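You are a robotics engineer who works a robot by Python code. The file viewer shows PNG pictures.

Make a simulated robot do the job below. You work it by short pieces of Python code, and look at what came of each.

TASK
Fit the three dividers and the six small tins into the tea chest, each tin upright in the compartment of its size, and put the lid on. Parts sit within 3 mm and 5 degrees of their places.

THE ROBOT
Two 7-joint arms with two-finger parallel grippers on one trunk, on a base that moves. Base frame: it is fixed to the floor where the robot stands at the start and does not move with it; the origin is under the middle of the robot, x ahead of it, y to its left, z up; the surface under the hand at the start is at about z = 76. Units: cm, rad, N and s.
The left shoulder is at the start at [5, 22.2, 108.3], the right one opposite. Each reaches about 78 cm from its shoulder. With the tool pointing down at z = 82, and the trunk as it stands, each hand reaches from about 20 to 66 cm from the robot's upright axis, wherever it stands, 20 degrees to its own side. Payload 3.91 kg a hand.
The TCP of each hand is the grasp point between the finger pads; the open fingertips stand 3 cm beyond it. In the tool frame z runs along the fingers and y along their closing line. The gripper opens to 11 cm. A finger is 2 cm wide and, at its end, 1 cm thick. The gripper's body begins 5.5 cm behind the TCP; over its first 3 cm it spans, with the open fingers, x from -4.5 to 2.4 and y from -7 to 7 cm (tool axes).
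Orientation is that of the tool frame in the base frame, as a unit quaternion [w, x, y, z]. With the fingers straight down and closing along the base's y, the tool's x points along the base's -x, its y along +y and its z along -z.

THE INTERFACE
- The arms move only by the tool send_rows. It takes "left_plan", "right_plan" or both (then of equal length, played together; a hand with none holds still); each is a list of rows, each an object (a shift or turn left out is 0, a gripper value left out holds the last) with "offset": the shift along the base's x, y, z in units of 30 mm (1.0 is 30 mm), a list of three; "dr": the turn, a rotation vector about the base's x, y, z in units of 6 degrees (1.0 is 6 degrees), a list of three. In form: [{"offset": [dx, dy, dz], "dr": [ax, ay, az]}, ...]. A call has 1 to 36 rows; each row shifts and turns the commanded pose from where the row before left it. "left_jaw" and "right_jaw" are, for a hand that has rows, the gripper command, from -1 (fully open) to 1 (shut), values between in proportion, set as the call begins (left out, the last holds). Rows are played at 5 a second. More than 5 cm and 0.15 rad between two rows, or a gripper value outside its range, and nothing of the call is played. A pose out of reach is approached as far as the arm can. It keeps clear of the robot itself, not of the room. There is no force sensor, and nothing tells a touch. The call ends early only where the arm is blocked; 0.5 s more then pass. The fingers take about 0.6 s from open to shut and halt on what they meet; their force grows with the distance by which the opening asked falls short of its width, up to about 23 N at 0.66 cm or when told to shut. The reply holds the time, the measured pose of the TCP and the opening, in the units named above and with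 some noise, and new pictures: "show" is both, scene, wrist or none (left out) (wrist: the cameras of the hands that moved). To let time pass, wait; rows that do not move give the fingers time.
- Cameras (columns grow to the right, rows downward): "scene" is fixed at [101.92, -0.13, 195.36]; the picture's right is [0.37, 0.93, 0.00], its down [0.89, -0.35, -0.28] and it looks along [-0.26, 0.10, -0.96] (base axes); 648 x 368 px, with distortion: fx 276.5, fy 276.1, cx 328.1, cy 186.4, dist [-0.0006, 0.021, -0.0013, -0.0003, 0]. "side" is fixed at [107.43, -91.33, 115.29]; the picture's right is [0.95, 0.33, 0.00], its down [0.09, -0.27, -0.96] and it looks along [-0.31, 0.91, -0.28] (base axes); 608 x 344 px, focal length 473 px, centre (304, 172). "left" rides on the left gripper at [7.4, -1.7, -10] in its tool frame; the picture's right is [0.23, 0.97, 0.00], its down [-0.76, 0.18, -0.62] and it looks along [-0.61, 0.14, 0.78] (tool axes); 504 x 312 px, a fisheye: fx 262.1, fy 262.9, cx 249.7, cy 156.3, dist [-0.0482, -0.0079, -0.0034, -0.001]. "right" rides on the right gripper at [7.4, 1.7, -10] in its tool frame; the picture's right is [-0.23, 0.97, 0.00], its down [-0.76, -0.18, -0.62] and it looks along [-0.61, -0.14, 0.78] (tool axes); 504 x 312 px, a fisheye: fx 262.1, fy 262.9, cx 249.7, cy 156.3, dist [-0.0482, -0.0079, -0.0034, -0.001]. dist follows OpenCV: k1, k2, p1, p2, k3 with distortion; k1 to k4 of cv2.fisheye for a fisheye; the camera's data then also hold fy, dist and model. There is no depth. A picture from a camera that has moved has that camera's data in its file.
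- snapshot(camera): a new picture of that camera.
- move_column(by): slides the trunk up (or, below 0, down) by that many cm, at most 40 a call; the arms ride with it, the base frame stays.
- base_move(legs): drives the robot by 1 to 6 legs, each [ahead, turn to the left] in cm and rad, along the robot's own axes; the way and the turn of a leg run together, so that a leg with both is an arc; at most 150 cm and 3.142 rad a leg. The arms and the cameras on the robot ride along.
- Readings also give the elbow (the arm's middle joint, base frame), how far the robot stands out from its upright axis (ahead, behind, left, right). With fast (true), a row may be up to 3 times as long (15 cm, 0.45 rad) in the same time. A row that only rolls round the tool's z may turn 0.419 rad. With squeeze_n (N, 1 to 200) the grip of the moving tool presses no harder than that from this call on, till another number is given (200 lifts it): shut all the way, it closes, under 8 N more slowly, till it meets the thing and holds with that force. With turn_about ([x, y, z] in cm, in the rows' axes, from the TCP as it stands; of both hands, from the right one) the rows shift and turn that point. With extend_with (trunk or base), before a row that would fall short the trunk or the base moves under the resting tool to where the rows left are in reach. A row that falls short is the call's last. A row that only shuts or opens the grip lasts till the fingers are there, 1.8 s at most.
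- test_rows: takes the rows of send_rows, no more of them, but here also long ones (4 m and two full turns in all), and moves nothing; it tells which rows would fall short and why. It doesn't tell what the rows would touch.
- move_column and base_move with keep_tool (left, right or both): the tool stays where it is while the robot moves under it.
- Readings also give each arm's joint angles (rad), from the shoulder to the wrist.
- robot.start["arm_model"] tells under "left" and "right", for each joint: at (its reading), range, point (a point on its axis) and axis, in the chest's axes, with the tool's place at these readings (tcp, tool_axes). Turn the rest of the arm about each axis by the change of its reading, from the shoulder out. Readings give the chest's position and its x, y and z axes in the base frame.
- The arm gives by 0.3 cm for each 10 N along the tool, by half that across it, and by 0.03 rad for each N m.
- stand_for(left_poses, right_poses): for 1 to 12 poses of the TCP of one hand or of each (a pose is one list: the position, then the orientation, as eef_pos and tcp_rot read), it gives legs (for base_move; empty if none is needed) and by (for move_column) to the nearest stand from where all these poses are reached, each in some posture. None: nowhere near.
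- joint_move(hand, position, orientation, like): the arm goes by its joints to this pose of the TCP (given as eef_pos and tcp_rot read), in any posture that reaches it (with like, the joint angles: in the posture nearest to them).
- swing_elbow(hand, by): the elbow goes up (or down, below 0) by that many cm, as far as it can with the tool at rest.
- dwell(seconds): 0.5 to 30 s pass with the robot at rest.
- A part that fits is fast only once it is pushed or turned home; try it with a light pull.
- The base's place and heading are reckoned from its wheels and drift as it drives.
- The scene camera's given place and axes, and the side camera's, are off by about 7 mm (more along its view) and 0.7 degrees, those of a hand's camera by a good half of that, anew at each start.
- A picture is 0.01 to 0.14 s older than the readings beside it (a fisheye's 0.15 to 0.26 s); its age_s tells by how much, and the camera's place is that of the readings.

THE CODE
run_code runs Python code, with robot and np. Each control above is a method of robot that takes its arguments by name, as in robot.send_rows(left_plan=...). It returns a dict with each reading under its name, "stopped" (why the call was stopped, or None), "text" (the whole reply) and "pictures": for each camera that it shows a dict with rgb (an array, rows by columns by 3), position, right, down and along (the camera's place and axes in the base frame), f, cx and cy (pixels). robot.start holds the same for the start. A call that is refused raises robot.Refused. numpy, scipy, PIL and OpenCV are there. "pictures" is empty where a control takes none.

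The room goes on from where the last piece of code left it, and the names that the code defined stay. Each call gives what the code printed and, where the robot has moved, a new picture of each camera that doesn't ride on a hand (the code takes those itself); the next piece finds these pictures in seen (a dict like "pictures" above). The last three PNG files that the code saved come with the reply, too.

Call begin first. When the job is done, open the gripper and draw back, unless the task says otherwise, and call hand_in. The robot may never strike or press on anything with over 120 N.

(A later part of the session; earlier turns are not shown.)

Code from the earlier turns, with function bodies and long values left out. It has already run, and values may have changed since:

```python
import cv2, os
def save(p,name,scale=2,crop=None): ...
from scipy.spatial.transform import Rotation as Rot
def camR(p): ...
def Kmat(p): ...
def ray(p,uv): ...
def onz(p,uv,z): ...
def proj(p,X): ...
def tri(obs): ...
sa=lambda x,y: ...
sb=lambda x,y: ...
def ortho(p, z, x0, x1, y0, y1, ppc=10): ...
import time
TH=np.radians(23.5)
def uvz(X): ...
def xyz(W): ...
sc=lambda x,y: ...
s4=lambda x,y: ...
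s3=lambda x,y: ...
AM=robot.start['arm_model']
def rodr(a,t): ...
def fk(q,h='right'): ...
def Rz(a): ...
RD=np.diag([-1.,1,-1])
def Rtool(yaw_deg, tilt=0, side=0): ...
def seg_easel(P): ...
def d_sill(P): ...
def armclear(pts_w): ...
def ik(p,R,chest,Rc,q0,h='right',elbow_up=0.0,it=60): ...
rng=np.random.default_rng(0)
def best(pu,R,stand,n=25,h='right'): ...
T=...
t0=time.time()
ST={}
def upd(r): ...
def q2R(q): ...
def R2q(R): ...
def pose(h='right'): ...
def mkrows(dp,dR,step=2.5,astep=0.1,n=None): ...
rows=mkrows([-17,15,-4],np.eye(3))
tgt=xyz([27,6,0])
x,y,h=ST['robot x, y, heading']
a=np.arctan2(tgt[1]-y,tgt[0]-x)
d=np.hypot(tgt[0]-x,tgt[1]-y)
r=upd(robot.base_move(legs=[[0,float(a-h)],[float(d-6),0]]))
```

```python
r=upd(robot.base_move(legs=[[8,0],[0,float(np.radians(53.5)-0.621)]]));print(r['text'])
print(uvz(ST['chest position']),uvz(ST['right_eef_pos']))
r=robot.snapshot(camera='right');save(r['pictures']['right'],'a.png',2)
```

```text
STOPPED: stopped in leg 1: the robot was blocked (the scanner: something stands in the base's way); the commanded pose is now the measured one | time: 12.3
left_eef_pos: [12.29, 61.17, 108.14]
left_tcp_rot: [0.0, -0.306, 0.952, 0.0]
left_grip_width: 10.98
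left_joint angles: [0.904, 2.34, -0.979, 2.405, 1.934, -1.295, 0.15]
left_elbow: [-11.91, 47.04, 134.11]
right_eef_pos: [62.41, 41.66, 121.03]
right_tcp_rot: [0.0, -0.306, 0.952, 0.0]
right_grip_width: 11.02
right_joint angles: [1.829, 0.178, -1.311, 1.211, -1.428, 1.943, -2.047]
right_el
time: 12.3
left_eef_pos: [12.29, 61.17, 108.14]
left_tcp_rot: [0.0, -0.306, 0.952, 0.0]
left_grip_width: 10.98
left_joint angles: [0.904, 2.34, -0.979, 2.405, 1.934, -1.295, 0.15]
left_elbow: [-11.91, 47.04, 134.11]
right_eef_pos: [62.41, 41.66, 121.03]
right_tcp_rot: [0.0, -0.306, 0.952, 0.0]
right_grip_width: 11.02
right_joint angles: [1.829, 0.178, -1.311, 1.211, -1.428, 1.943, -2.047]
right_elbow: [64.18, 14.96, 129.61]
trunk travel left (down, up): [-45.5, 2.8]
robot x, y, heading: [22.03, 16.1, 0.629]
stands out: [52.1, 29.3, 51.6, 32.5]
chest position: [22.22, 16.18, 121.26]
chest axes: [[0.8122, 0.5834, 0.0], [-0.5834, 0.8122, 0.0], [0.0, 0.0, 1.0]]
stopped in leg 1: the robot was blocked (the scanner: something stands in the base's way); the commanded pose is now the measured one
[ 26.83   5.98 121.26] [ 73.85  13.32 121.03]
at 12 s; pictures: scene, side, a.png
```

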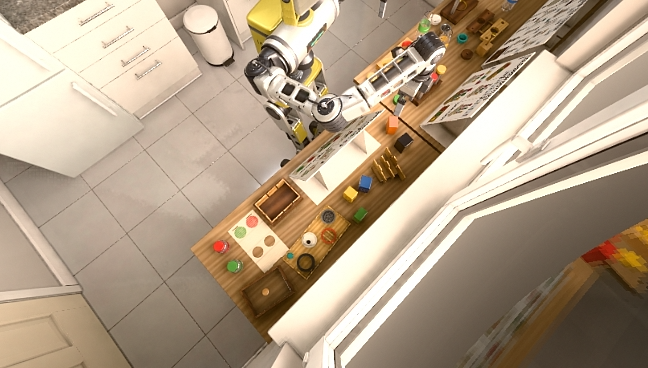

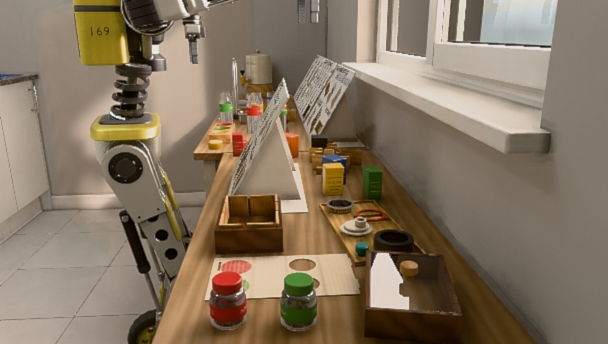

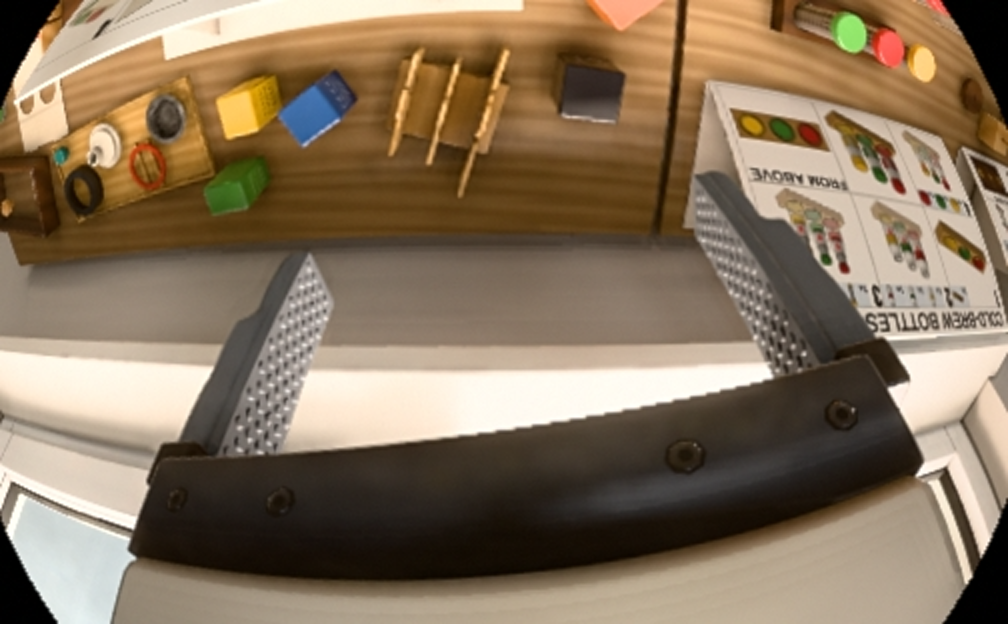

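```python
r=upd(robot.base_move(legs=[[-3,0],[0,float(np.radians(23.5+35)-0.629)]]));print(r['text'])
print(uvz(ST['chest position']),uvz(ST['right_eef_pos']))
r=robot.snapshot(camera='right');save(r['pictures']['right'],'a.png',2)
```

```text
STOPPED: stopped in leg 2: the robot was blocked (the scanner: something stands in the base's way); the commanded pose is now the measured one | time: 17.7
left_eef_pos: [-2.41, 54.8, 108.18]
left_tcp_rot: [-0.001, -0.439, 0.899, 0.0]
left_grip_width: 10.98
left_joint angles: [0.904, 2.34, -0.979, 2.405, 1.934, -1.295, 0.15]
left_elbow: [-21.89, 34.24, 134.12]
right_eef_pos: [51.15, 50.26, 121.09]
right_tcp_rot: [0.0, -0.439, 0.898, 0.0]
right_grip_width: 11.02
right_joint angles: [1.829, 0.178, -1.311, 1.211, -1.428, 1.943, -2.047]
right_
time: 17.7
left_eef_pos: [-2.41, 54.8, 108.18]
left_tcp_rot: [-0.001, -0.439, 0.899, 0.0]
left_grip_width: 10.98
left_joint angles: [0.904, 2.34, -0.979, 2.405, 1.934, -1.295, 0.15]
left_elbow: [-21.89, 34.24, 134.12]
right_eef_pos: [51.15, 50.26, 121.09]
right_tcp_rot: [0.0, -0.439, 0.898, 0.0]
right_grip_width: 11.02
right_joint angles: [1.829, 0.178, -1.311, 1.211, -1.428, 1.943, -2.047]
right_elbow: [60.6, 25.4, 129.56]
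trunk travel left (down, up): [-45.5, 2.8]
robot x, y, heading: [19.99, 14.37, 0.911]
stands out: [52.1, 29.3, 51.6, 32.5]
chest position: [19.74, 14.38, 121.25]
chest axes: [[0.6139, 0.7894, 0.0], [-0.7894, 0.6139, 0.0], [0.0, 0.0, 1.0]]
stopped in leg 2: the robot was blocked (the scanner: something stands in the base's way); the commanded pose is now the measured one
[ 23.84   5.32 121.25] [ 66.95  25.7  121.09]
at 18 s; pictures: scene, side, a.png
```

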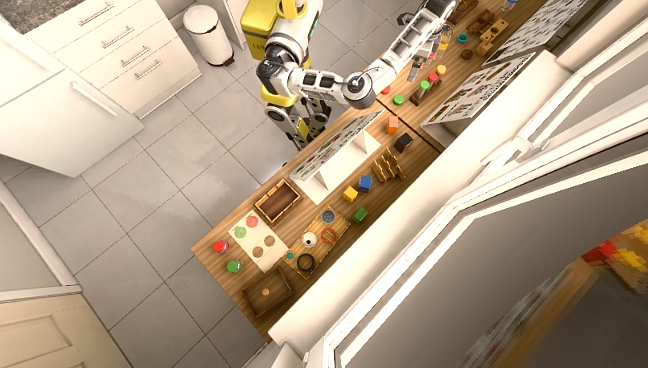

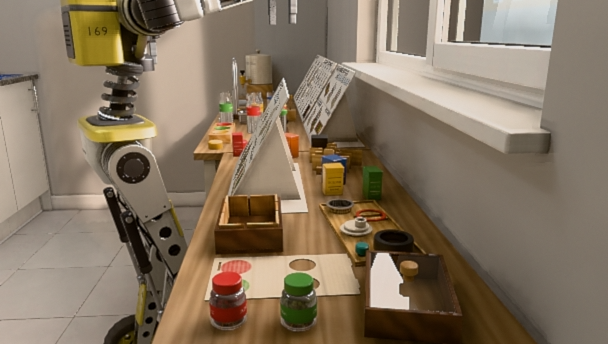

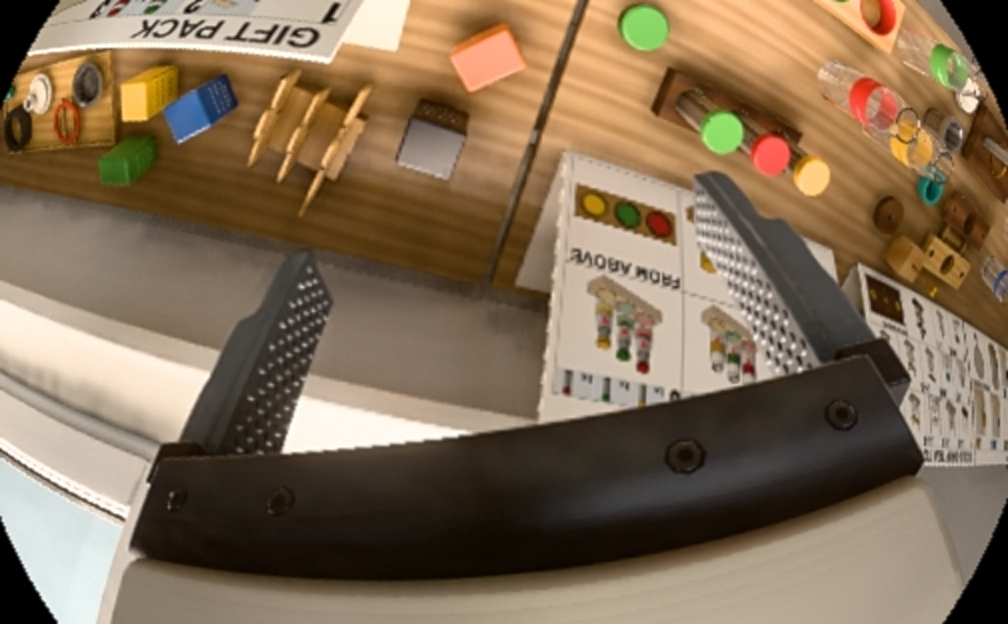

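```python
VIEWS=[]
def chestpose(): return np.array(ST['chest position']),np.array(ST['chest axes']).T
def armpts(h='right'):
    c,Rc=chestpose();return fk(ST[h+'_joint angles'],h)[2]@Rc.T+c
def yawof(R):
    M=Rz(-TH)@R@RD.T
    return Rot.from_matrix(M).as_euler('ZYX',degrees=True)
def status(tag=''):
    p,R=pose();print(tag,'tcp',uvz(p),'ypr',yawof(R),'w',ST['right_grip_width'],'elbow',uvz(ST['right_elbow']),'clr %.1f'%armclear(armpts()),'q',np.array(ST['right_joint angles']),'cz',ST['chest position'][2])
def goto(pu,R=None,step=2.5,astep=0.1,jaw=None,test=True,quiet=False,**kw):
    p,R0=pose()
    if R is None:R=R0
    rows=mkrows(xyz(pu)-p,R@R0.T,step,astep)
    if test:
        t=robot.test_rows(right_plan=rows[:36])['text']
        if 'every row is in reach' not in t:
            print('NOT MOVED:',t);return None
    if jaw is not None: kw['right_jaw']=jaw
    for i in range(0,len(rows),36):
        r=upd(robot.send_rows(right_plan=rows[i:i+36],**kw))
        if r['stopped']:break
    if not quiet:status()
    return r
def snap(name=None,cam='right',scale=2,wait=0.4):
    if wait: upd(robot.dwell(seconds=max(.5,wait)))
    r=robot.snapshot(camera=cam);p=dict(r['pictures'][cam])
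    if cam=='right':
        p['tcp'],p['R']=pose();p['w']=ST['right_grip_width'];p['id']=len(VIEWS);VIEWS.append(p)
    if name: save(p,name,scale)
    return p
status()
r=goto([73,10,112],Rtool(0));print(r['text'])
p=snap('a.png')
print(robot.snapshot(camera='right').keys())
goto([73,-12,112],Rtool(-10));p=snap('b.png')
```

```text
tcp [ 66.95  25.7  121.09] ypr [28.6  0.   0. ] w 11.02 elbow [ 65.7   -0.87 129.56] clr 21.1 q [ 1.83  0.18 -1.31  1.21 -1.43  1.94 -2.05] cz 121.25
 tcp [ 73.05   9.99 111.96] ypr [ 0.15 -0.14  0.09] w 11.02 elbow [ 67.6  -18.35 126.99] clr 18.8 q [ 1.82  0.77 -1.59  1.71 -1.37  1.7  -1.7 ] cz 121.33
time: 19.9
left_eef_pos: [-2.42, 54.82, 108.17]
left_tcp_rot: [-0.001, -0.439, 0.899, 0.0]
left_grip_width: 10.98
left_joint angles: [0.904, 2.34, -0.983, 2.407, 1.93, -1.292, 0.15]
left_elbow: [-21.47, 34.29, 134.32]
right_eef_pos: [63.01, 38.29, 111.96]
right_tcp_rot: [0.001, -0.205, 0.979, 0.001]
right_grip_width: 11.02
right_joint angles: [1.819, 0.771, -1.59, 1.71, -1.374, 1.695, -1.696]
right_elbow: [69.31, 10.13, 126.99]
right joints allow a turn about the tool's z of: [4.712, -1.222]
trunk travel left (down, up): [-45.5, 2.8]
robot x, y, heading: [19.99, 14.37, 0.911]
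stands out: [50.0, 29.3, 51.7, 47.8]
chest position: [19.8, 14.58, 121.33]
chest axes: [[0.6139, 0.7894, 0.0], [-0.7894, 0.6139, -0.0001], [-0.0001, 0.0001, 1.0]]
dict_keys(['stopped', 'text', 'taken', 'pictures'])
 tcp [ 73.   -11.94 111.98] ypr [-10.06   0.44   0.17] w 11.02 elbow [ 57.72 -34.89 122.65] clr 18.2 q [ 1.83  1.45 -1.52  1.98 -1.41  1.84 -1.92] cz 121.33
at 23 s; pictures: scene, side, a.png, b.png
```

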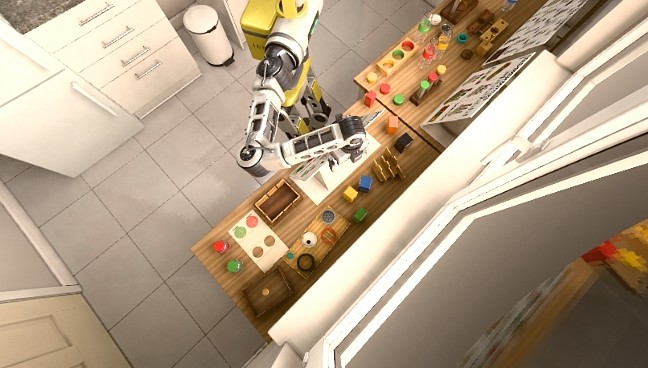

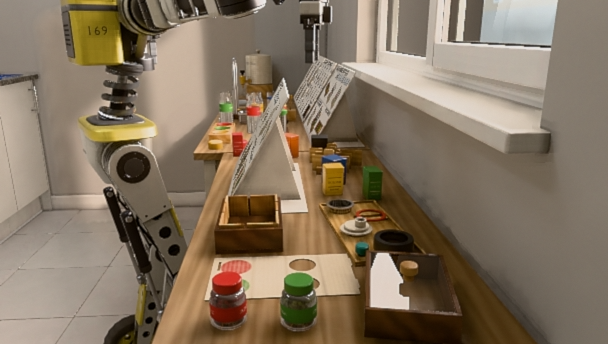

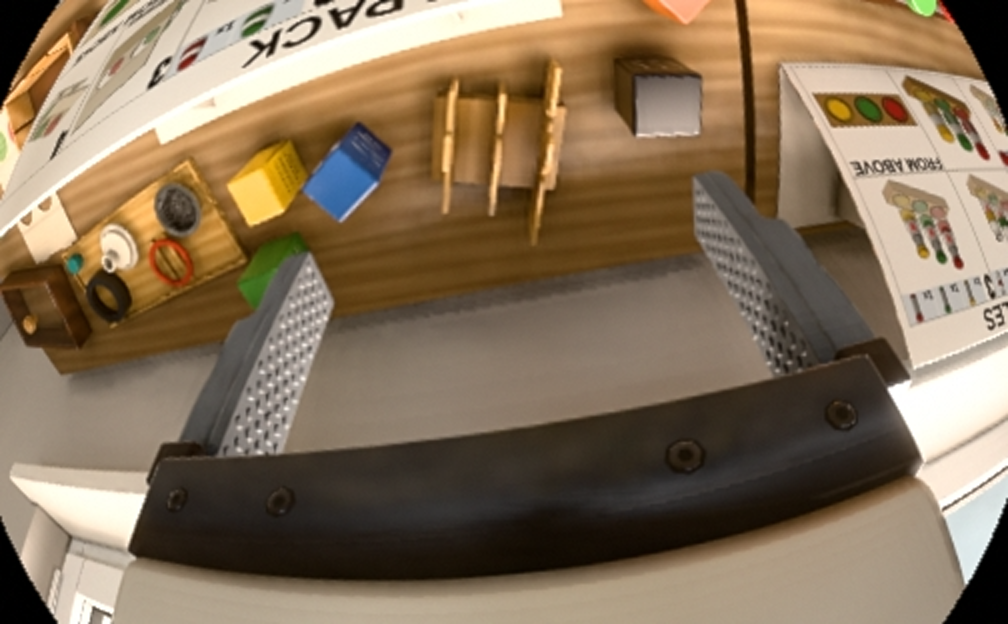

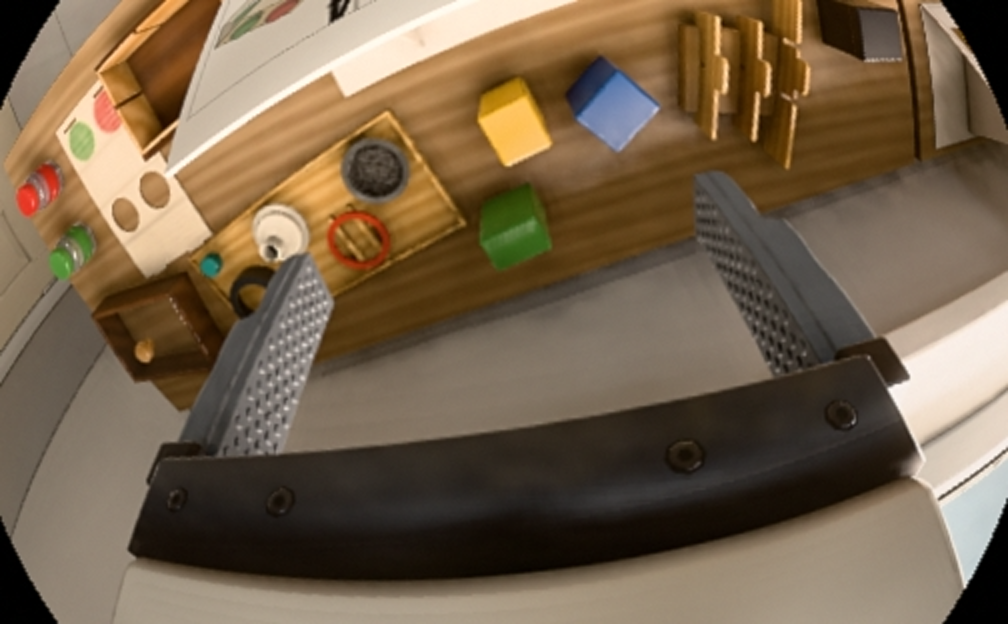

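```python
goto([66,-38,111],Rtool(-20));p=snap('a.png')
goto([57,-39,100],Rtool(-15));p=snap('b.png')
goto([56,-39,92],Rtool(-15));p=snap('c.png')
```

```text
tcp [ 66.04 -37.87 110.96] ypr [-19.83  -0.46  -0.01] w 11.02 elbow [ 37.98 -41.07 123.57] clr 24.6 q [ 1.46  2.17 -1.24  1.85 -1.45  1.78 -2.6 ] cz 121.17
 tcp [ 56.95 -39.18  99.94] ypr [-15.35  -0.11  -0.12] w 11.02 elbow [ 28.43 -39.62 121.76] clr 18.1 q [ 1.55  2.5  -1.66  2.09 -1.61  1.47 -2.78] cz 121.53
 tcp [ 55.99 -38.91  92.  ] ypr [-14.9   -0.1   -0.24] w 11.02 elbow [ 29.95 -39.78 123.46] clr 14.0 q [ 1.43  2.44 -1.93  2.06 -1.7   1.13 -2.75] cz 121.29
at 30 s; pictures: scene, side, a.png, b.png, c.png
```

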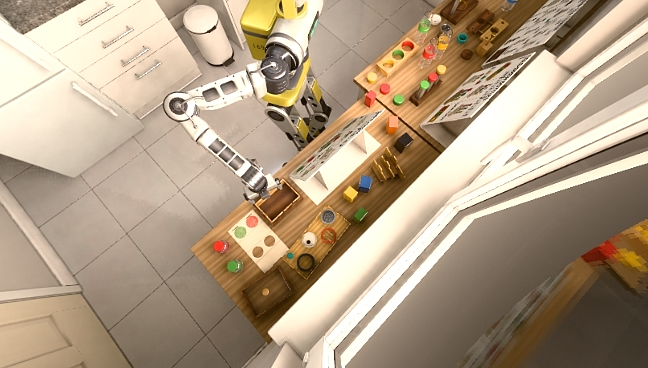

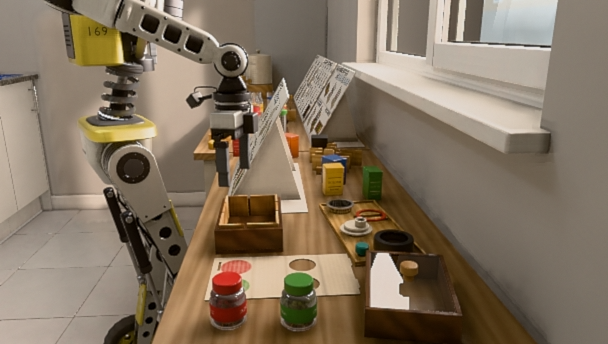

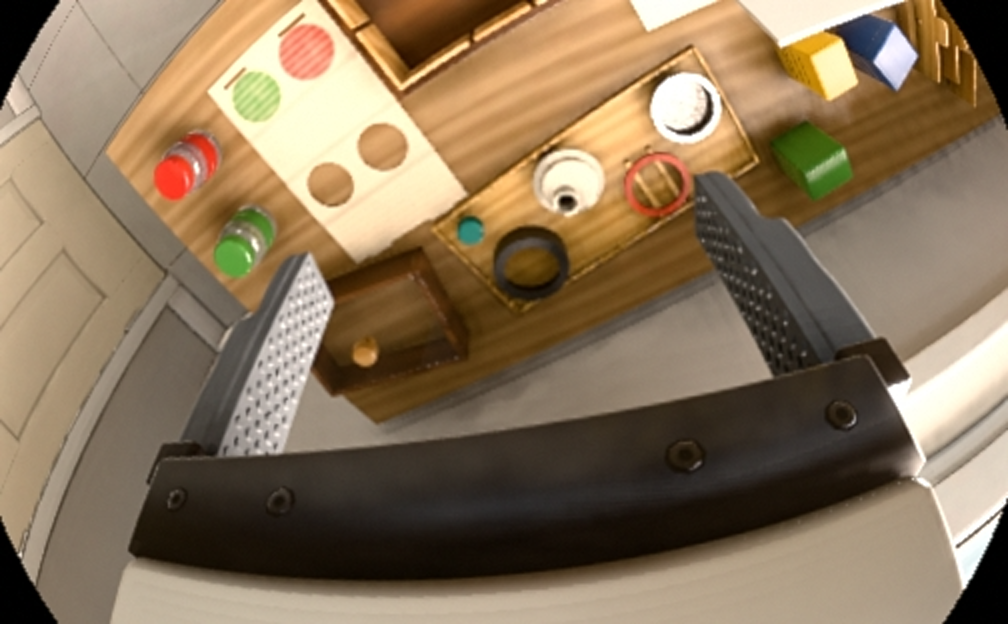

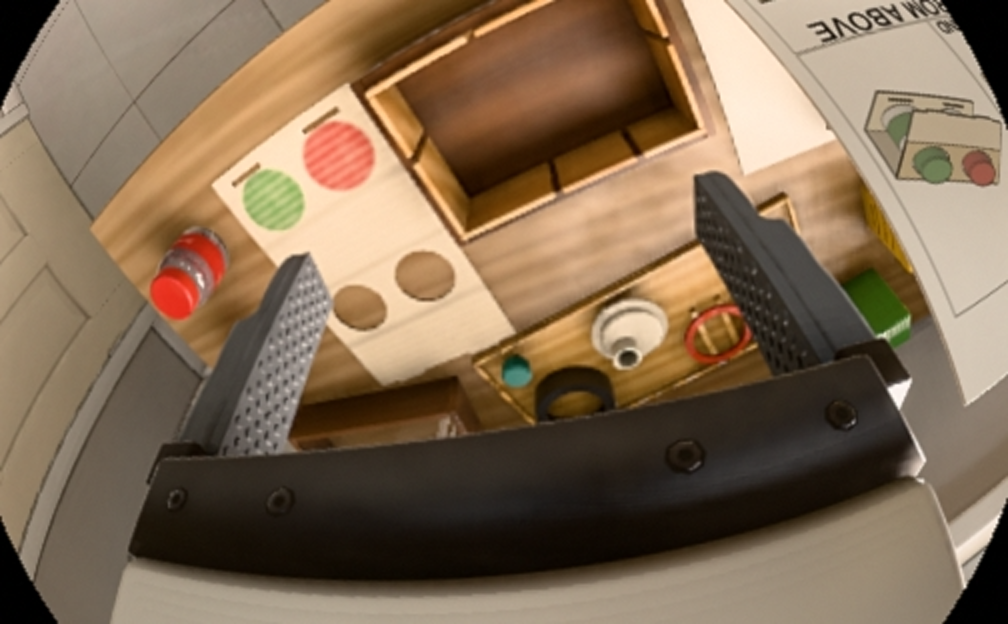

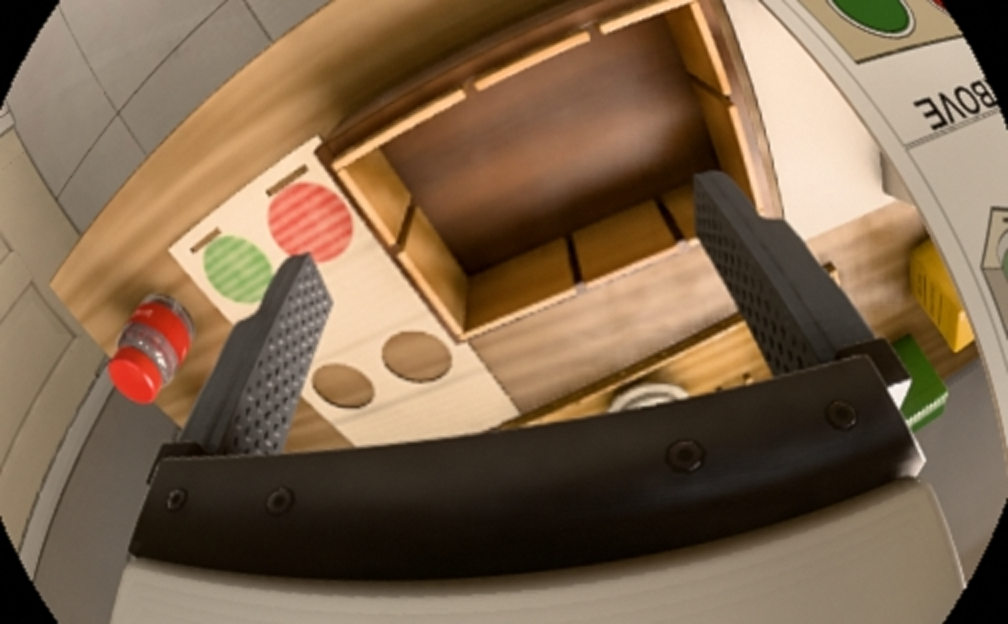

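```python
np.set_printoptions(precision=3,suppress=True,linewidth=170)
ims=[]
for i in range(6):
    r=upd(robot.dwell(seconds=.5));p,R=pose();s=robot.snapshot(camera='right')['pictures']['right'];ims.append(s)
    print(p,yawof(R),ST['right_tcp_rot'],(s['position']-p)@R,(camR(s)@R).ravel(),ST['chest position'])
g=[cv2.cvtColor(s['rgb'],cv2.COLOR_RGB2GRAY).astype(np.float32)[0:170,150:350] for s in ims]
for a in g[1:]: print(cv2.phaseCorrelate(g[0],a),np.std(a-g[0]))
s=robot.snapshot(camera='side')['pictures']['side'];save(s,'a.png',5,(160,30,320,260))
s=robot.snapshot(camera='scene')['pictures']['scene'];save(s,'b.png',8,(210,130,340,240))
```

```text
[ 66.86 -13.35  92.  ] [-14.896  -0.097  -0.237] [0.001, -0.075, 0.997, -0.002] [ 7.463  1.657 -9.99 ] [-0.229  0.973 -0.001 -0.762 -0.18  -0.622 -0.606 -0.141  0.783] [19.7, 14.45, 121.3]
[ 66.86 -13.35  92.  ] [-14.896  -0.097  -0.237] [0.001, -0.075, 0.997, -0.002] [ 7.463  1.657 -9.99 ] [-0.229  0.973 -0.001 -0.762 -0.18  -0.622 -0.606 -0.141  0.783] [19.7, 14.45, 121.3]
[ 66.86 -13.35  92.  ] [-14.896  -0.097  -0.237] [0.001, -0.075, 0.997, -0.002] [ 7.463  1.657 -9.99 ] [-0.229  0.973 -0.001 -0.762 -0.18  -0.622 -0.606 -0.141  0.783] [19.7, 14.45, 121.3]
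[ 66.86 -13.35  92.  ] [-14.896  -0.097  -0.237] [0.001, -0.075, 0.997, -0.002] [ 7.463  1.657 -9.99 ] [-0.229  0.973 -0.001 -0.762 -0.18  -0.622 -0.606 -0.141  0.783] [19.7, 14.45, 121.3]
[ 66.86 -13.35  92.  ] [-14.896  -0.097  -0.237] [0.001, -0.075, 0.997, -0.002] [ 7.463  1.657 -9.99 ] [-0.229  0.973 -0.001 -0.762 -0.18  -0.622 -0.606 -0.141  0.783] [19.7, 14.45, 121.3]
[ 66.86 -13.35  92.  ] [-14.896  -0.097  -0.237] [0.001, -0.075, 0.997, -0.002] [ 7.463  1.657 -9.99 ] [-0.229  0.973 -0.001 -0.762 -0.18  -0.622 -0.606 -0.141  0.783] [19.7, 14.45, 121.3]
((0.020655984693519258, 0.03446400672228833), 0.9790957047409481) 8.038938
((0.013678972380532173, 0.012936734190404309), 0.9990388694339328) 2.8643303
((-0.014329099000605083, 0.019457618934040966), 0.995970120853848) 4.9048476
((-0.007870722119250217, 0.012389610384659022), 0.9810148194630941) 8.200969
((0.018324202018916935, 0.035339486981015966), 0.9733954792552524) 8.148068
at 33 s; pictures: scene, side, a.png, b.png
```

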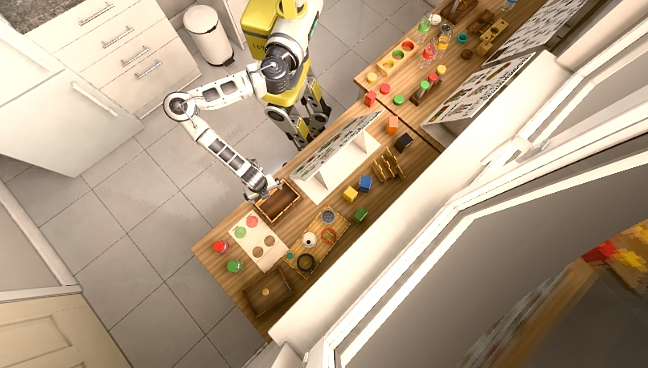

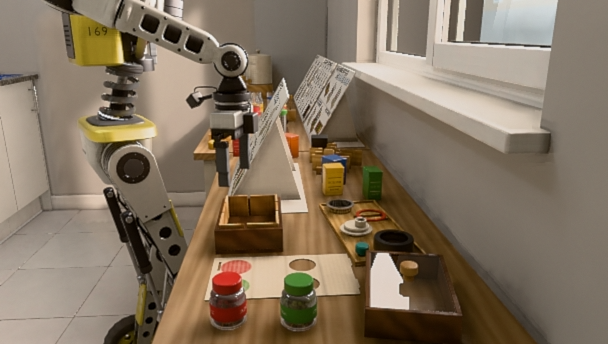

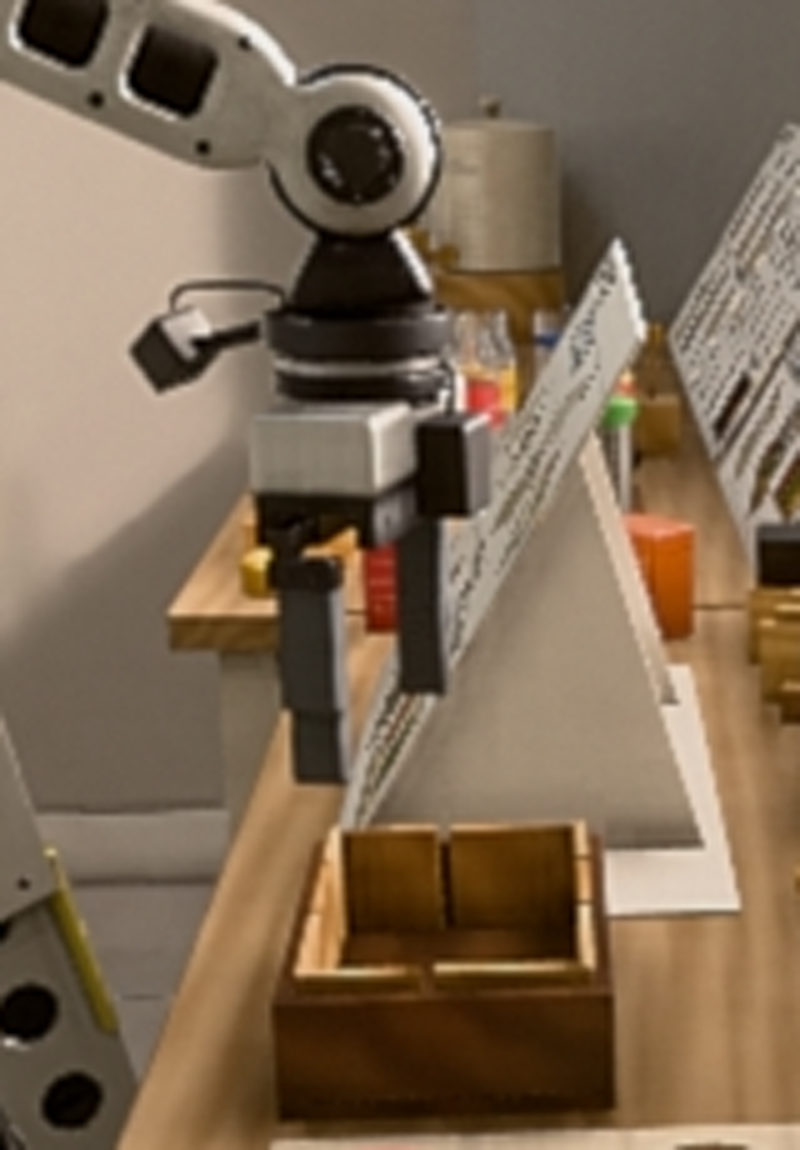

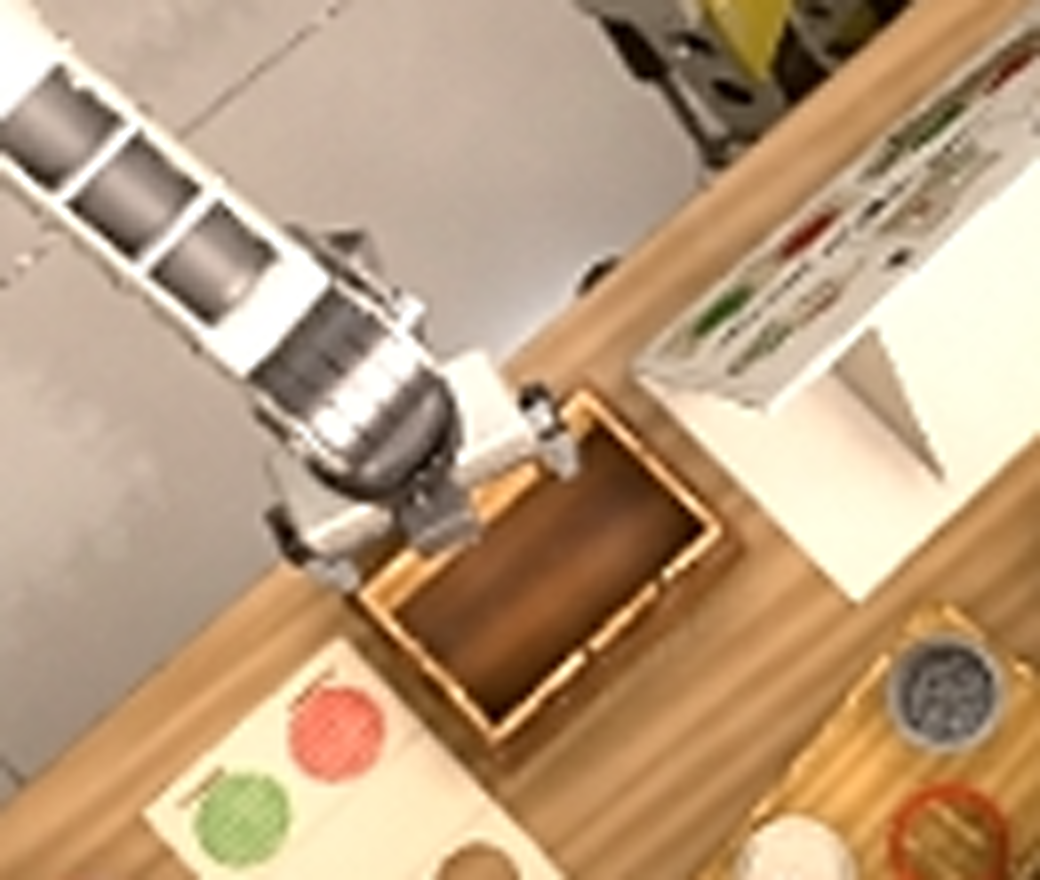

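```python
def boxpts(x0,x1,y0,y1,z0,z1,d=1.0):
    g=[np.linspace(a,b,max(2,int(np.ceil((b-a)/d))+1)) for a,b in((x0,x1),(y0,y1),(z0,z1))]
    return np.array(np.meshgrid(*g)).reshape(3,-1).T
def cylpts(r,z0,z1):
    return np.array([[r*np.cos(a),r*np.sin(a),z] for a in np.linspace(0,2*np.pi,20) for z in np.linspace(z0,z1,6)])
def handpts(w):
    L=[boxpts(-2.4,2.4,-6,6,-10,-5.5),boxpts(-4.5,-2.4,-1.8,1.8,-9.8,-6),cylpts(3.3,-13.5,-10),cylpts(4.3,-22,-16),boxpts(6.2,9.6,0.2,3.2,-12.5,-9.3)]
    for s in(1,-1):
        a,b=sorted((s*w/2,s*(w/2+1)));L.append(boxpts(-1,1,a,b,0,3))
        a,b=sorted((s*w/2,s*(w/2+1.5)));L.append(boxpts(-1.2,1.2,a,b,-6,0))
    return np.vstack(L)
def handclear(p,R,w,extra=None):
    H=handpts(w)
    if extra is not None:H=np.vstack([H,extra])
    P=uvz(H@R.T+p);return min(seg_easel(P).min(),d_sill(P).min())
def pathclear(pu,R,w=None,extra=None):
    p,R0=pose();rv=Rot.from_matrix(R@R0.T).as_rotvec();w=w or ST['right_grip_width']
    return min(handclear(p+(xyz(pu)-p)*s,Rot.from_rotvec(rv*s).as_matrix()@R0,w,extra) for s in np.linspace(0,1,25)[1:])
def go(pu,R=None,minc=1.5,extra=None,**kw):
    if R is None:R=pose()[1]
    c=pathclear(pu,R,extra=extra)
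    if c<minc: raise Exception('path clearance %.2f'%c)
    r=goto(pu,R,**kw)
    if r is None or r['stopped']: raise Exception('move failed')
    return r
def sheet(ps,name,cols=2,scale=1.5):
    ims=[p['rgb'] if isinstance(p,dict) else p for p in ps]
    while len(ims)%cols: ims.append(np.zeros_like(ims[0]))
    save(np.vstack([np.hstack(ims[i:i+cols]) for i in range(0,len(ims),cols)]),name,scale)
L=[]
for pu,R in [([55,-38,88.5],Rtool(-8)),([55,-36,93],Rtool(-50)),([56,-35,94],Rtool(-90)),([57,-37,89],Rtool(-90)),([56,-42,95],Rtool(-135)),([61,-38,93],Rtool(-180))]:
    go(pu,R);L.append(snap())
sheet(L,'a.png')
```

```text
tcp [ 54.764 -37.988  88.4  ] ypr [-7.986 -0.077  0.568] w 11.02 elbow [ 32.297 -40.606 125.48 ] clr 12.9 q [ 1.314  2.368 -2.044  2.053 -1.709  0.908 -2.819] cz 121.17
 tcp [ 55.084 -36.099  92.96 ] ypr [-50.099   0.085  -0.138] w 11.02 elbow [ 31.415 -39.525 128.22 ] clr 13.4 q [ 1.227  2.423 -1.876  2.176 -1.658  0.99  -2.03 ] cz 121.45
 tcp [ 56.1   -34.916  94.13 ] ypr [-90.086   0.509  -0.06 ] w 11.02 elbow [ 31.624 -39.921 127.74 ] clr 12.7 q [ 1.229  2.412 -1.812  2.203 -1.628  1.044 -1.297] cz 121.19
 tcp [ 57.032 -36.935  89.02 ] ypr [-89.927  -0.188  -0.287] w 11.02 elbow [ 34.448 -40.8   125.64 ] clr 10.7 q [ 1.311  2.292 -2.009  2.049 -1.723  0.934 -1.302] cz 121.61
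 tcp [ 56.03  -41.973  94.92 ] ypr [-135.103   -0.129    0.19 ] w 11.02 elbow [ 30.578 -39.368 127.38 ] clr 17.4 q [ 1.271  2.447 -1.812  1.977 -1.52   1.084 -0.792] cz 121.34
 tcp [ 61.039 -38.154  93.13 ] ypr [-179.959    0.159   -0.201] w 11.02 elbow [ 35.798 -40.831 126.05 ] clr 11.4 q [ 1.272  2.257 -1.812  1.974 -1.576  1.061  0.194] cz 121.5
at 46 s; pictures: scene, side, a.png
```

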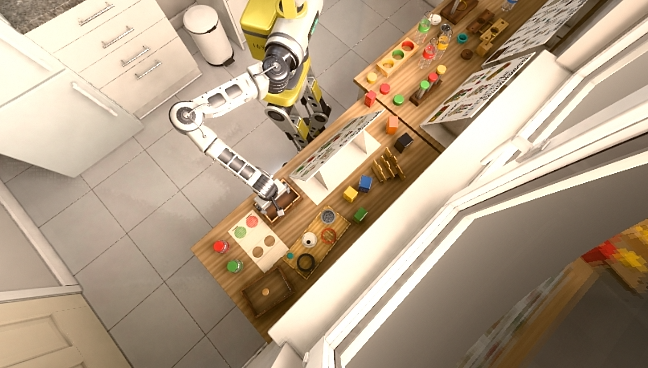

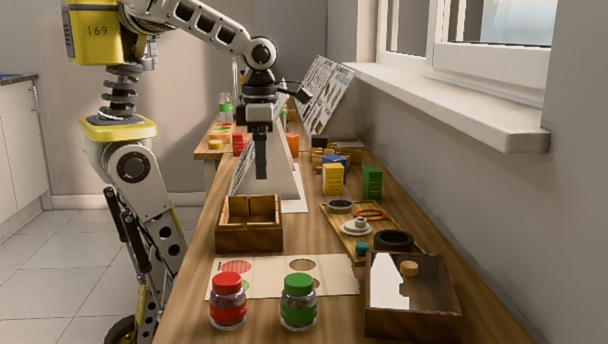

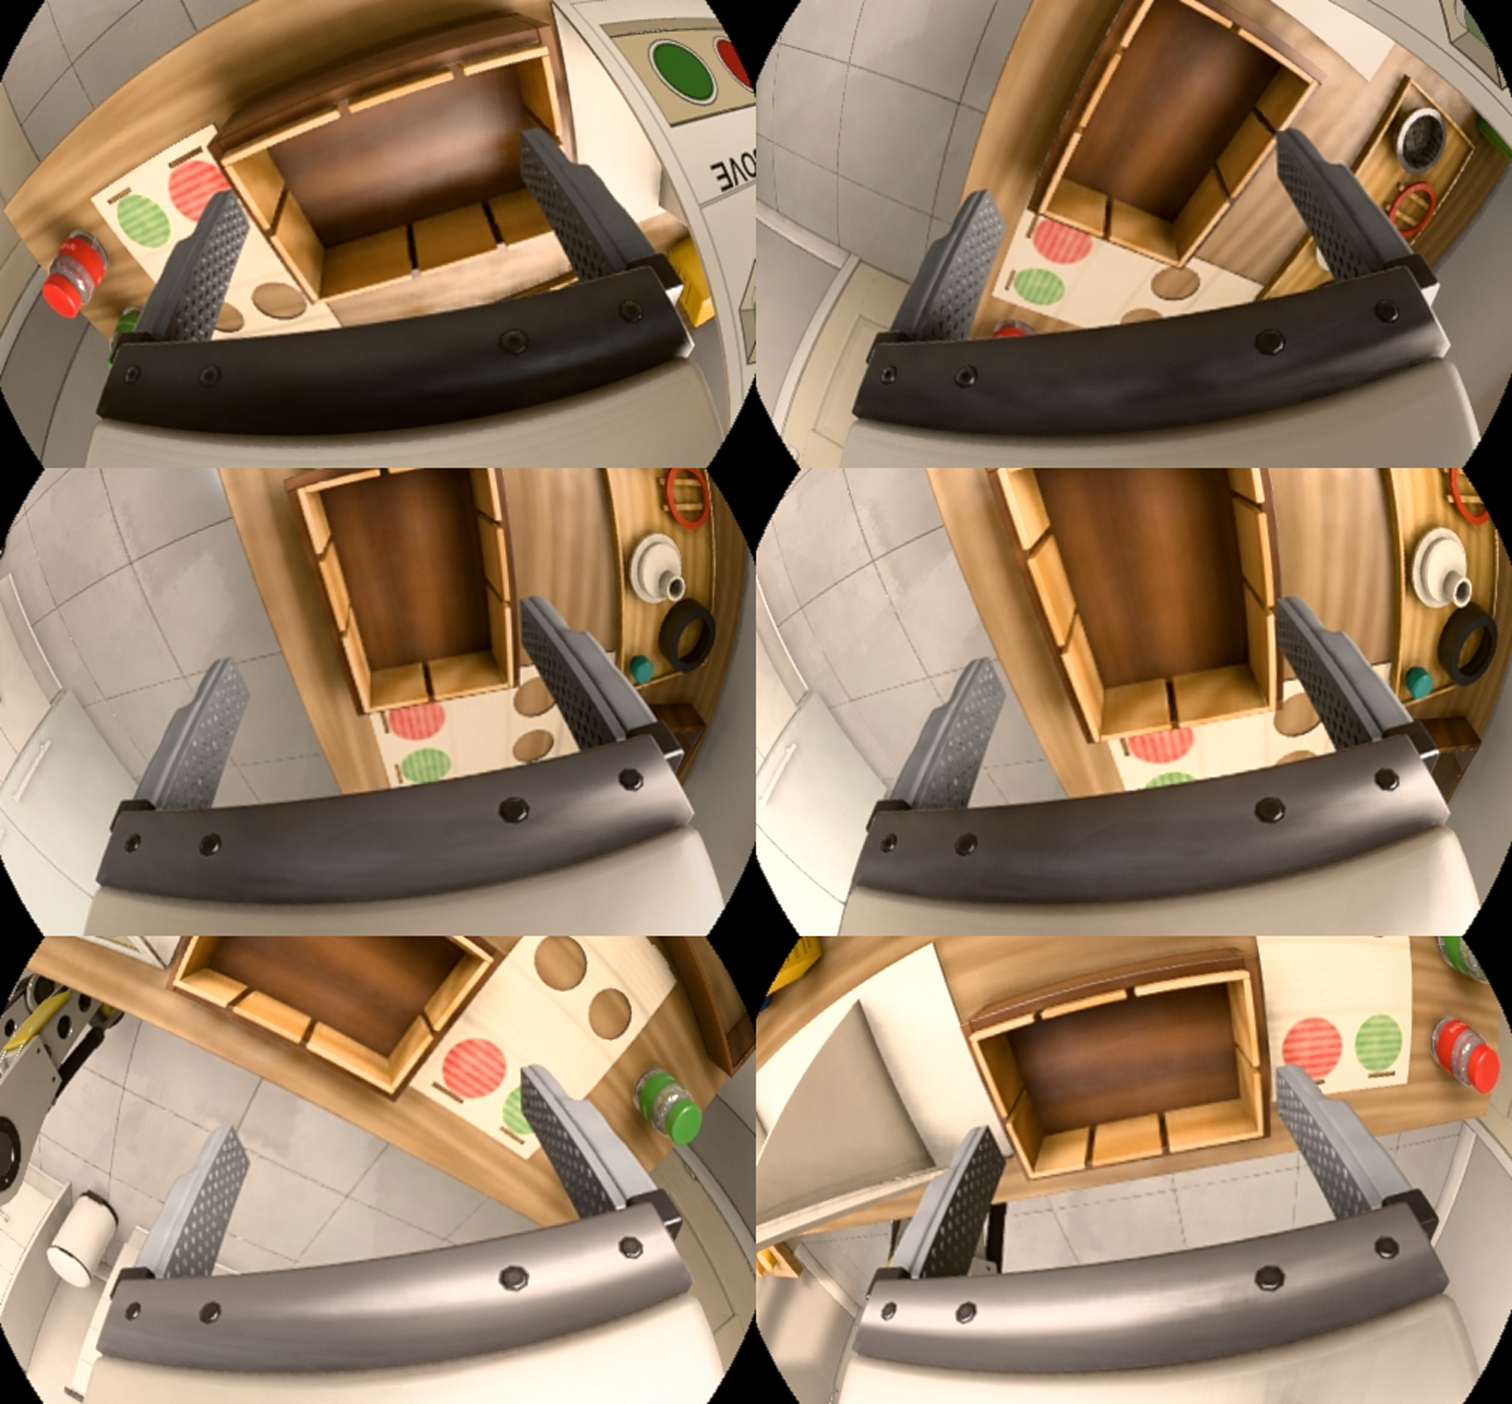

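```python
L=[]
for pu,R in [([60,-38,89],Rtool(-180)),([60,-39,92],Rtool(-225)),([58.5,-40,92],Rtool(-270)),([58,-40,88],Rtool(-270)),([58,-39,91],Rtool(-270,-20)),([56,-39,91],Rtool(-315,-10))]:
    go(pu,R);L.append(snap())
sheet(L,'a.png')
for s in VIEWS: print(s['id'],(s['position']-s['tcp'])@s['R'],(camR(s)@s['R']).ravel())
```

```text
tcp [ 59.873 -37.876  88.82 ] ypr [-179.847    0.136   -0.089] w 11.02 elbow [ 36.78 -41.28 124.92] clr 10.0 q [ 1.278  2.217 -1.948  1.957 -1.635  0.935  0.222] cz 121.12
 tcp [ 60.213 -38.874  92.06 ] ypr [134.712   0.199   0.428] w 11.02 elbow [ 35.509 -41.12  125.72 ] clr 11.8 q [ 1.278  2.267 -1.85   1.96  -1.588  1.038  0.963] cz 121.29
 tcp [ 58.508 -40.161  91.88 ] ypr [89.914  0.129 -0.222] w 11.02 elbow [ 33.557 -41.045 125.26 ] clr 13.5 q [ 1.323  2.335 -1.887  1.963 -1.6    1.045  1.681] cz 121.33
 tcp [ 57.917 -39.991  88.04 ] ypr [90.009 -0.383  0.251] w 11.02 elbow [ 34.703 -41.042 124.24 ] clr 12.3 q [ 1.344  2.272 -2.03   1.915 -1.641  0.932  1.698] cz 121.34
 tcp [ 57.884 -38.864  91.1  ] ypr [89.904 20.197 -0.312] w 11.02 elbow [ 36.685 -41.097 126.58 ] clr 8.1 q [ 1.216  2.238 -1.925  2.183 -2.122  1.114  2.227] cz 121.34
 tcp [ 56.085 -39.14   90.96 ] ypr [45.092  9.896  0.36 ] w 11.02 elbow [ 33.931 -41.011 124.59 ] clr 10.4 q [ 1.354  2.309 -1.932  2.051 -1.778  1.192  2.641] cz 120.95
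0 [  7.28    1.784 -10.005] [-0.225  0.974  0.002 -0.762 -0.175 -0.623 -0.607 -0.142  0.782]
1 [ 7.327  1.819 -9.87 ] [-0.23   0.973 -0.    -0.76  -0.179 -0.624 -0.608 -0.143  0.781]
2 [  7.339   1.806 -10.039] [-0.226  0.974 -0.    -0.761 -0.176 -0.625 -0.609 -0.141  0.781]
3 [  7.499   1.791 -10.045] [-0.228  0.974 -0.002 -0.76  -0.179 -0.624 -0.608 -0.141  0.781]
4 [ 7.463  1.657 -9.99 ] [-0.229  0.973 -0.001 -0.762 -0.18  -0.622 -0.606 -0.141  0.783]
5 [  7.155   1.754 -10.153] [-0.227  0.974  0.002 -0.763 -0.176 -0.622 -0.605 -0.143  0.783]
6 [  7.364   1.757 -10.016] [-0.228  0.974  0.    -0.761 -0.178 -0.623 -0.607 -0.142  0.782]
7 [ 7.39   1.781 -9.947] [-0.227  0.974  0.004 -0.762 -0.175 -0.624 -0.606 -0.145  0.782]
8 [ 7.486  1.801 -9.914] [-0.229  0.973 -0.001 -0.761 -0.18  -0.623 -0.607 -0.143  0.782]
9 [ 7.322  1.698 -9.849] [-0.227  0.974 -0.002 -0.762 -0.178 -0.622 -0.607 -0.14   0.783]
10 [ 7.311  1.718 -9.88 ] [-0.227  0.974  0.    -0.764 -0.178 -0.621 -0.605 -0.141  0.784]
11 [  7.377   1.666 -10.065] [-0.227  0.974  0.001 -0.761 -0.177 -0.624 -0.607 -0.142  0.782]
12 [ 7.588  1.861 -9.91 ] [-0.229  0.973 -0.    -0.76  -0.179 -0.625 -0.608 -0.143  0.781]
13 [  7.174   1.697 -10.141] [-0.225  0.974 -0.002 -0.762 -0.177 -0.623 -0.607 -0.139  0.782]
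14 [ 7.277  1.643 -9.882] [-0.227  0.974  0.001 -0.763 -0.177 -0.621 -0.605 -0.142  0.783]
15 [ 7.308  1.722 -9.91 ] [-0.226  0.974  0.001 -0.763 -0.177 -0.622 -0.606 -0.141  0.783]
16 [ 7.31   1.716 -9.907] [-0.228  0.974  0.    -0.762 -0.178 -0.623 -0.607 -0.142  0.782]
at 58 s; pictures: scene, side, a.png
```

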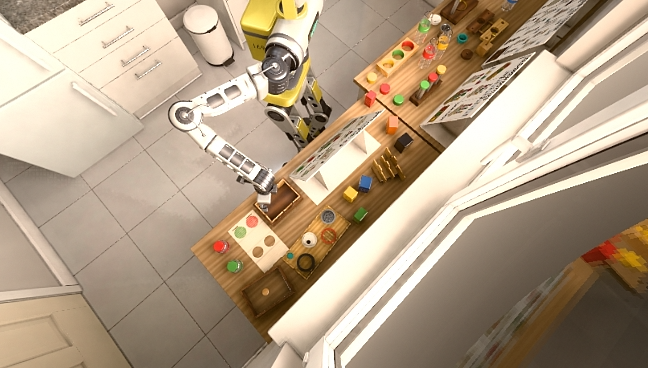

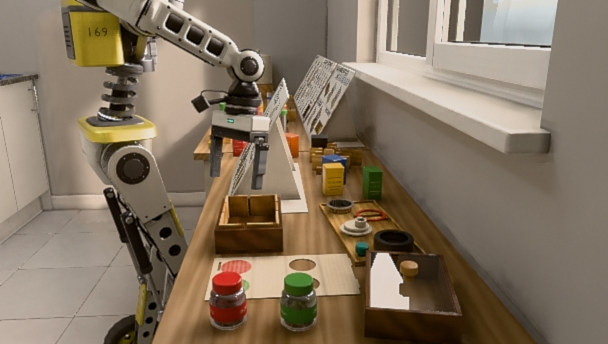

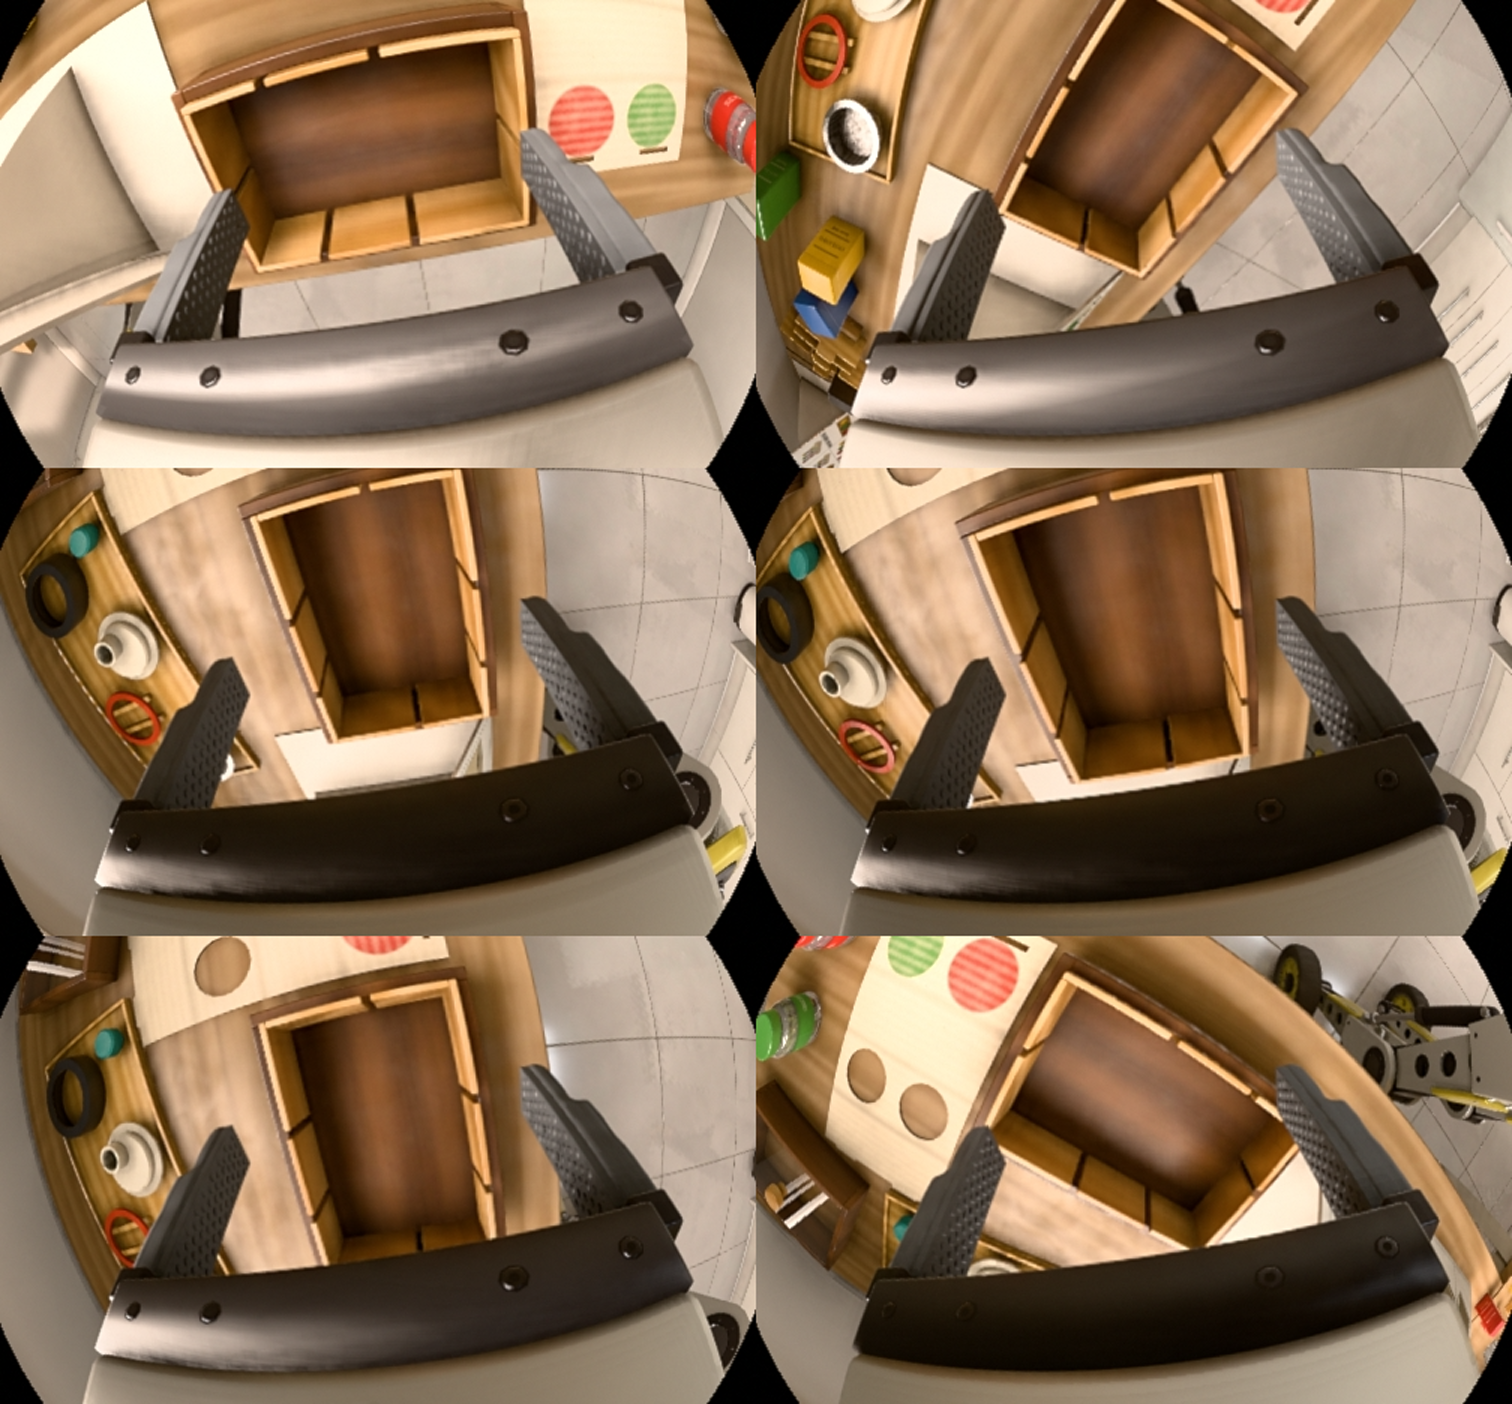

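```python
def orthoU(p,z,u0,u1,v0,v1,ppc=20):
    us=u1-(np.arange(int((u1-u0)*ppc))+.5)/ppc; vs=v1-(np.arange(int((v1-v0)*ppc))+.5)/ppc
    Y,X=np.meshgrid(vs,us)
    uv=proj(p,xyz(np.c_[X.ravel(),Y.ravel(),np.full(X.size,z)])).reshape(X.shape+(2,)).astype(np.float32)
    return cv2.remap(p['rgb'],uv[...,0],uv[...,1],cv2.INTER_CUBIC)
def grid(im,u0,u1,v0,v1,ppc,st=2):
    im=im.copy()
    for u in np.arange(np.ceil(u0/st)*st,u1,st):
        y=int((u1-u)*ppc);cv2.line(im,(0,y),(12,y),(0,255,255),1);cv2.putText(im,'%g'%u,(14,y+4),0,.4,(0,255,255),1)
        for v in np.arange(np.ceil(v0/st)*st,v1,st): cv2.drawMarker(im,(int((v1-v)*ppc),y),(0,255,255),0,4)
    for v in np.arange(np.ceil(v0/st)*st,v1,st):
        x=int((v1-v)*ppc);cv2.line(im,(x,0),(x,10),(0,255,255),1);cv2.putText(im,'%g'%v,(x-12,22),0,.4,(0,255,255),1)
    return im
B=(50,67,-48,-25)
sheet([grid(orthoU(VIEWS[i],81.2,*B,30),*B,30) for i in (5,8,11,14,4,13)],'a.png',2,1)
save(VIEWS[11],'b.png',4,(100,0,400,200))
```

```text
at 58 s; pictures: a.png, b.png
```

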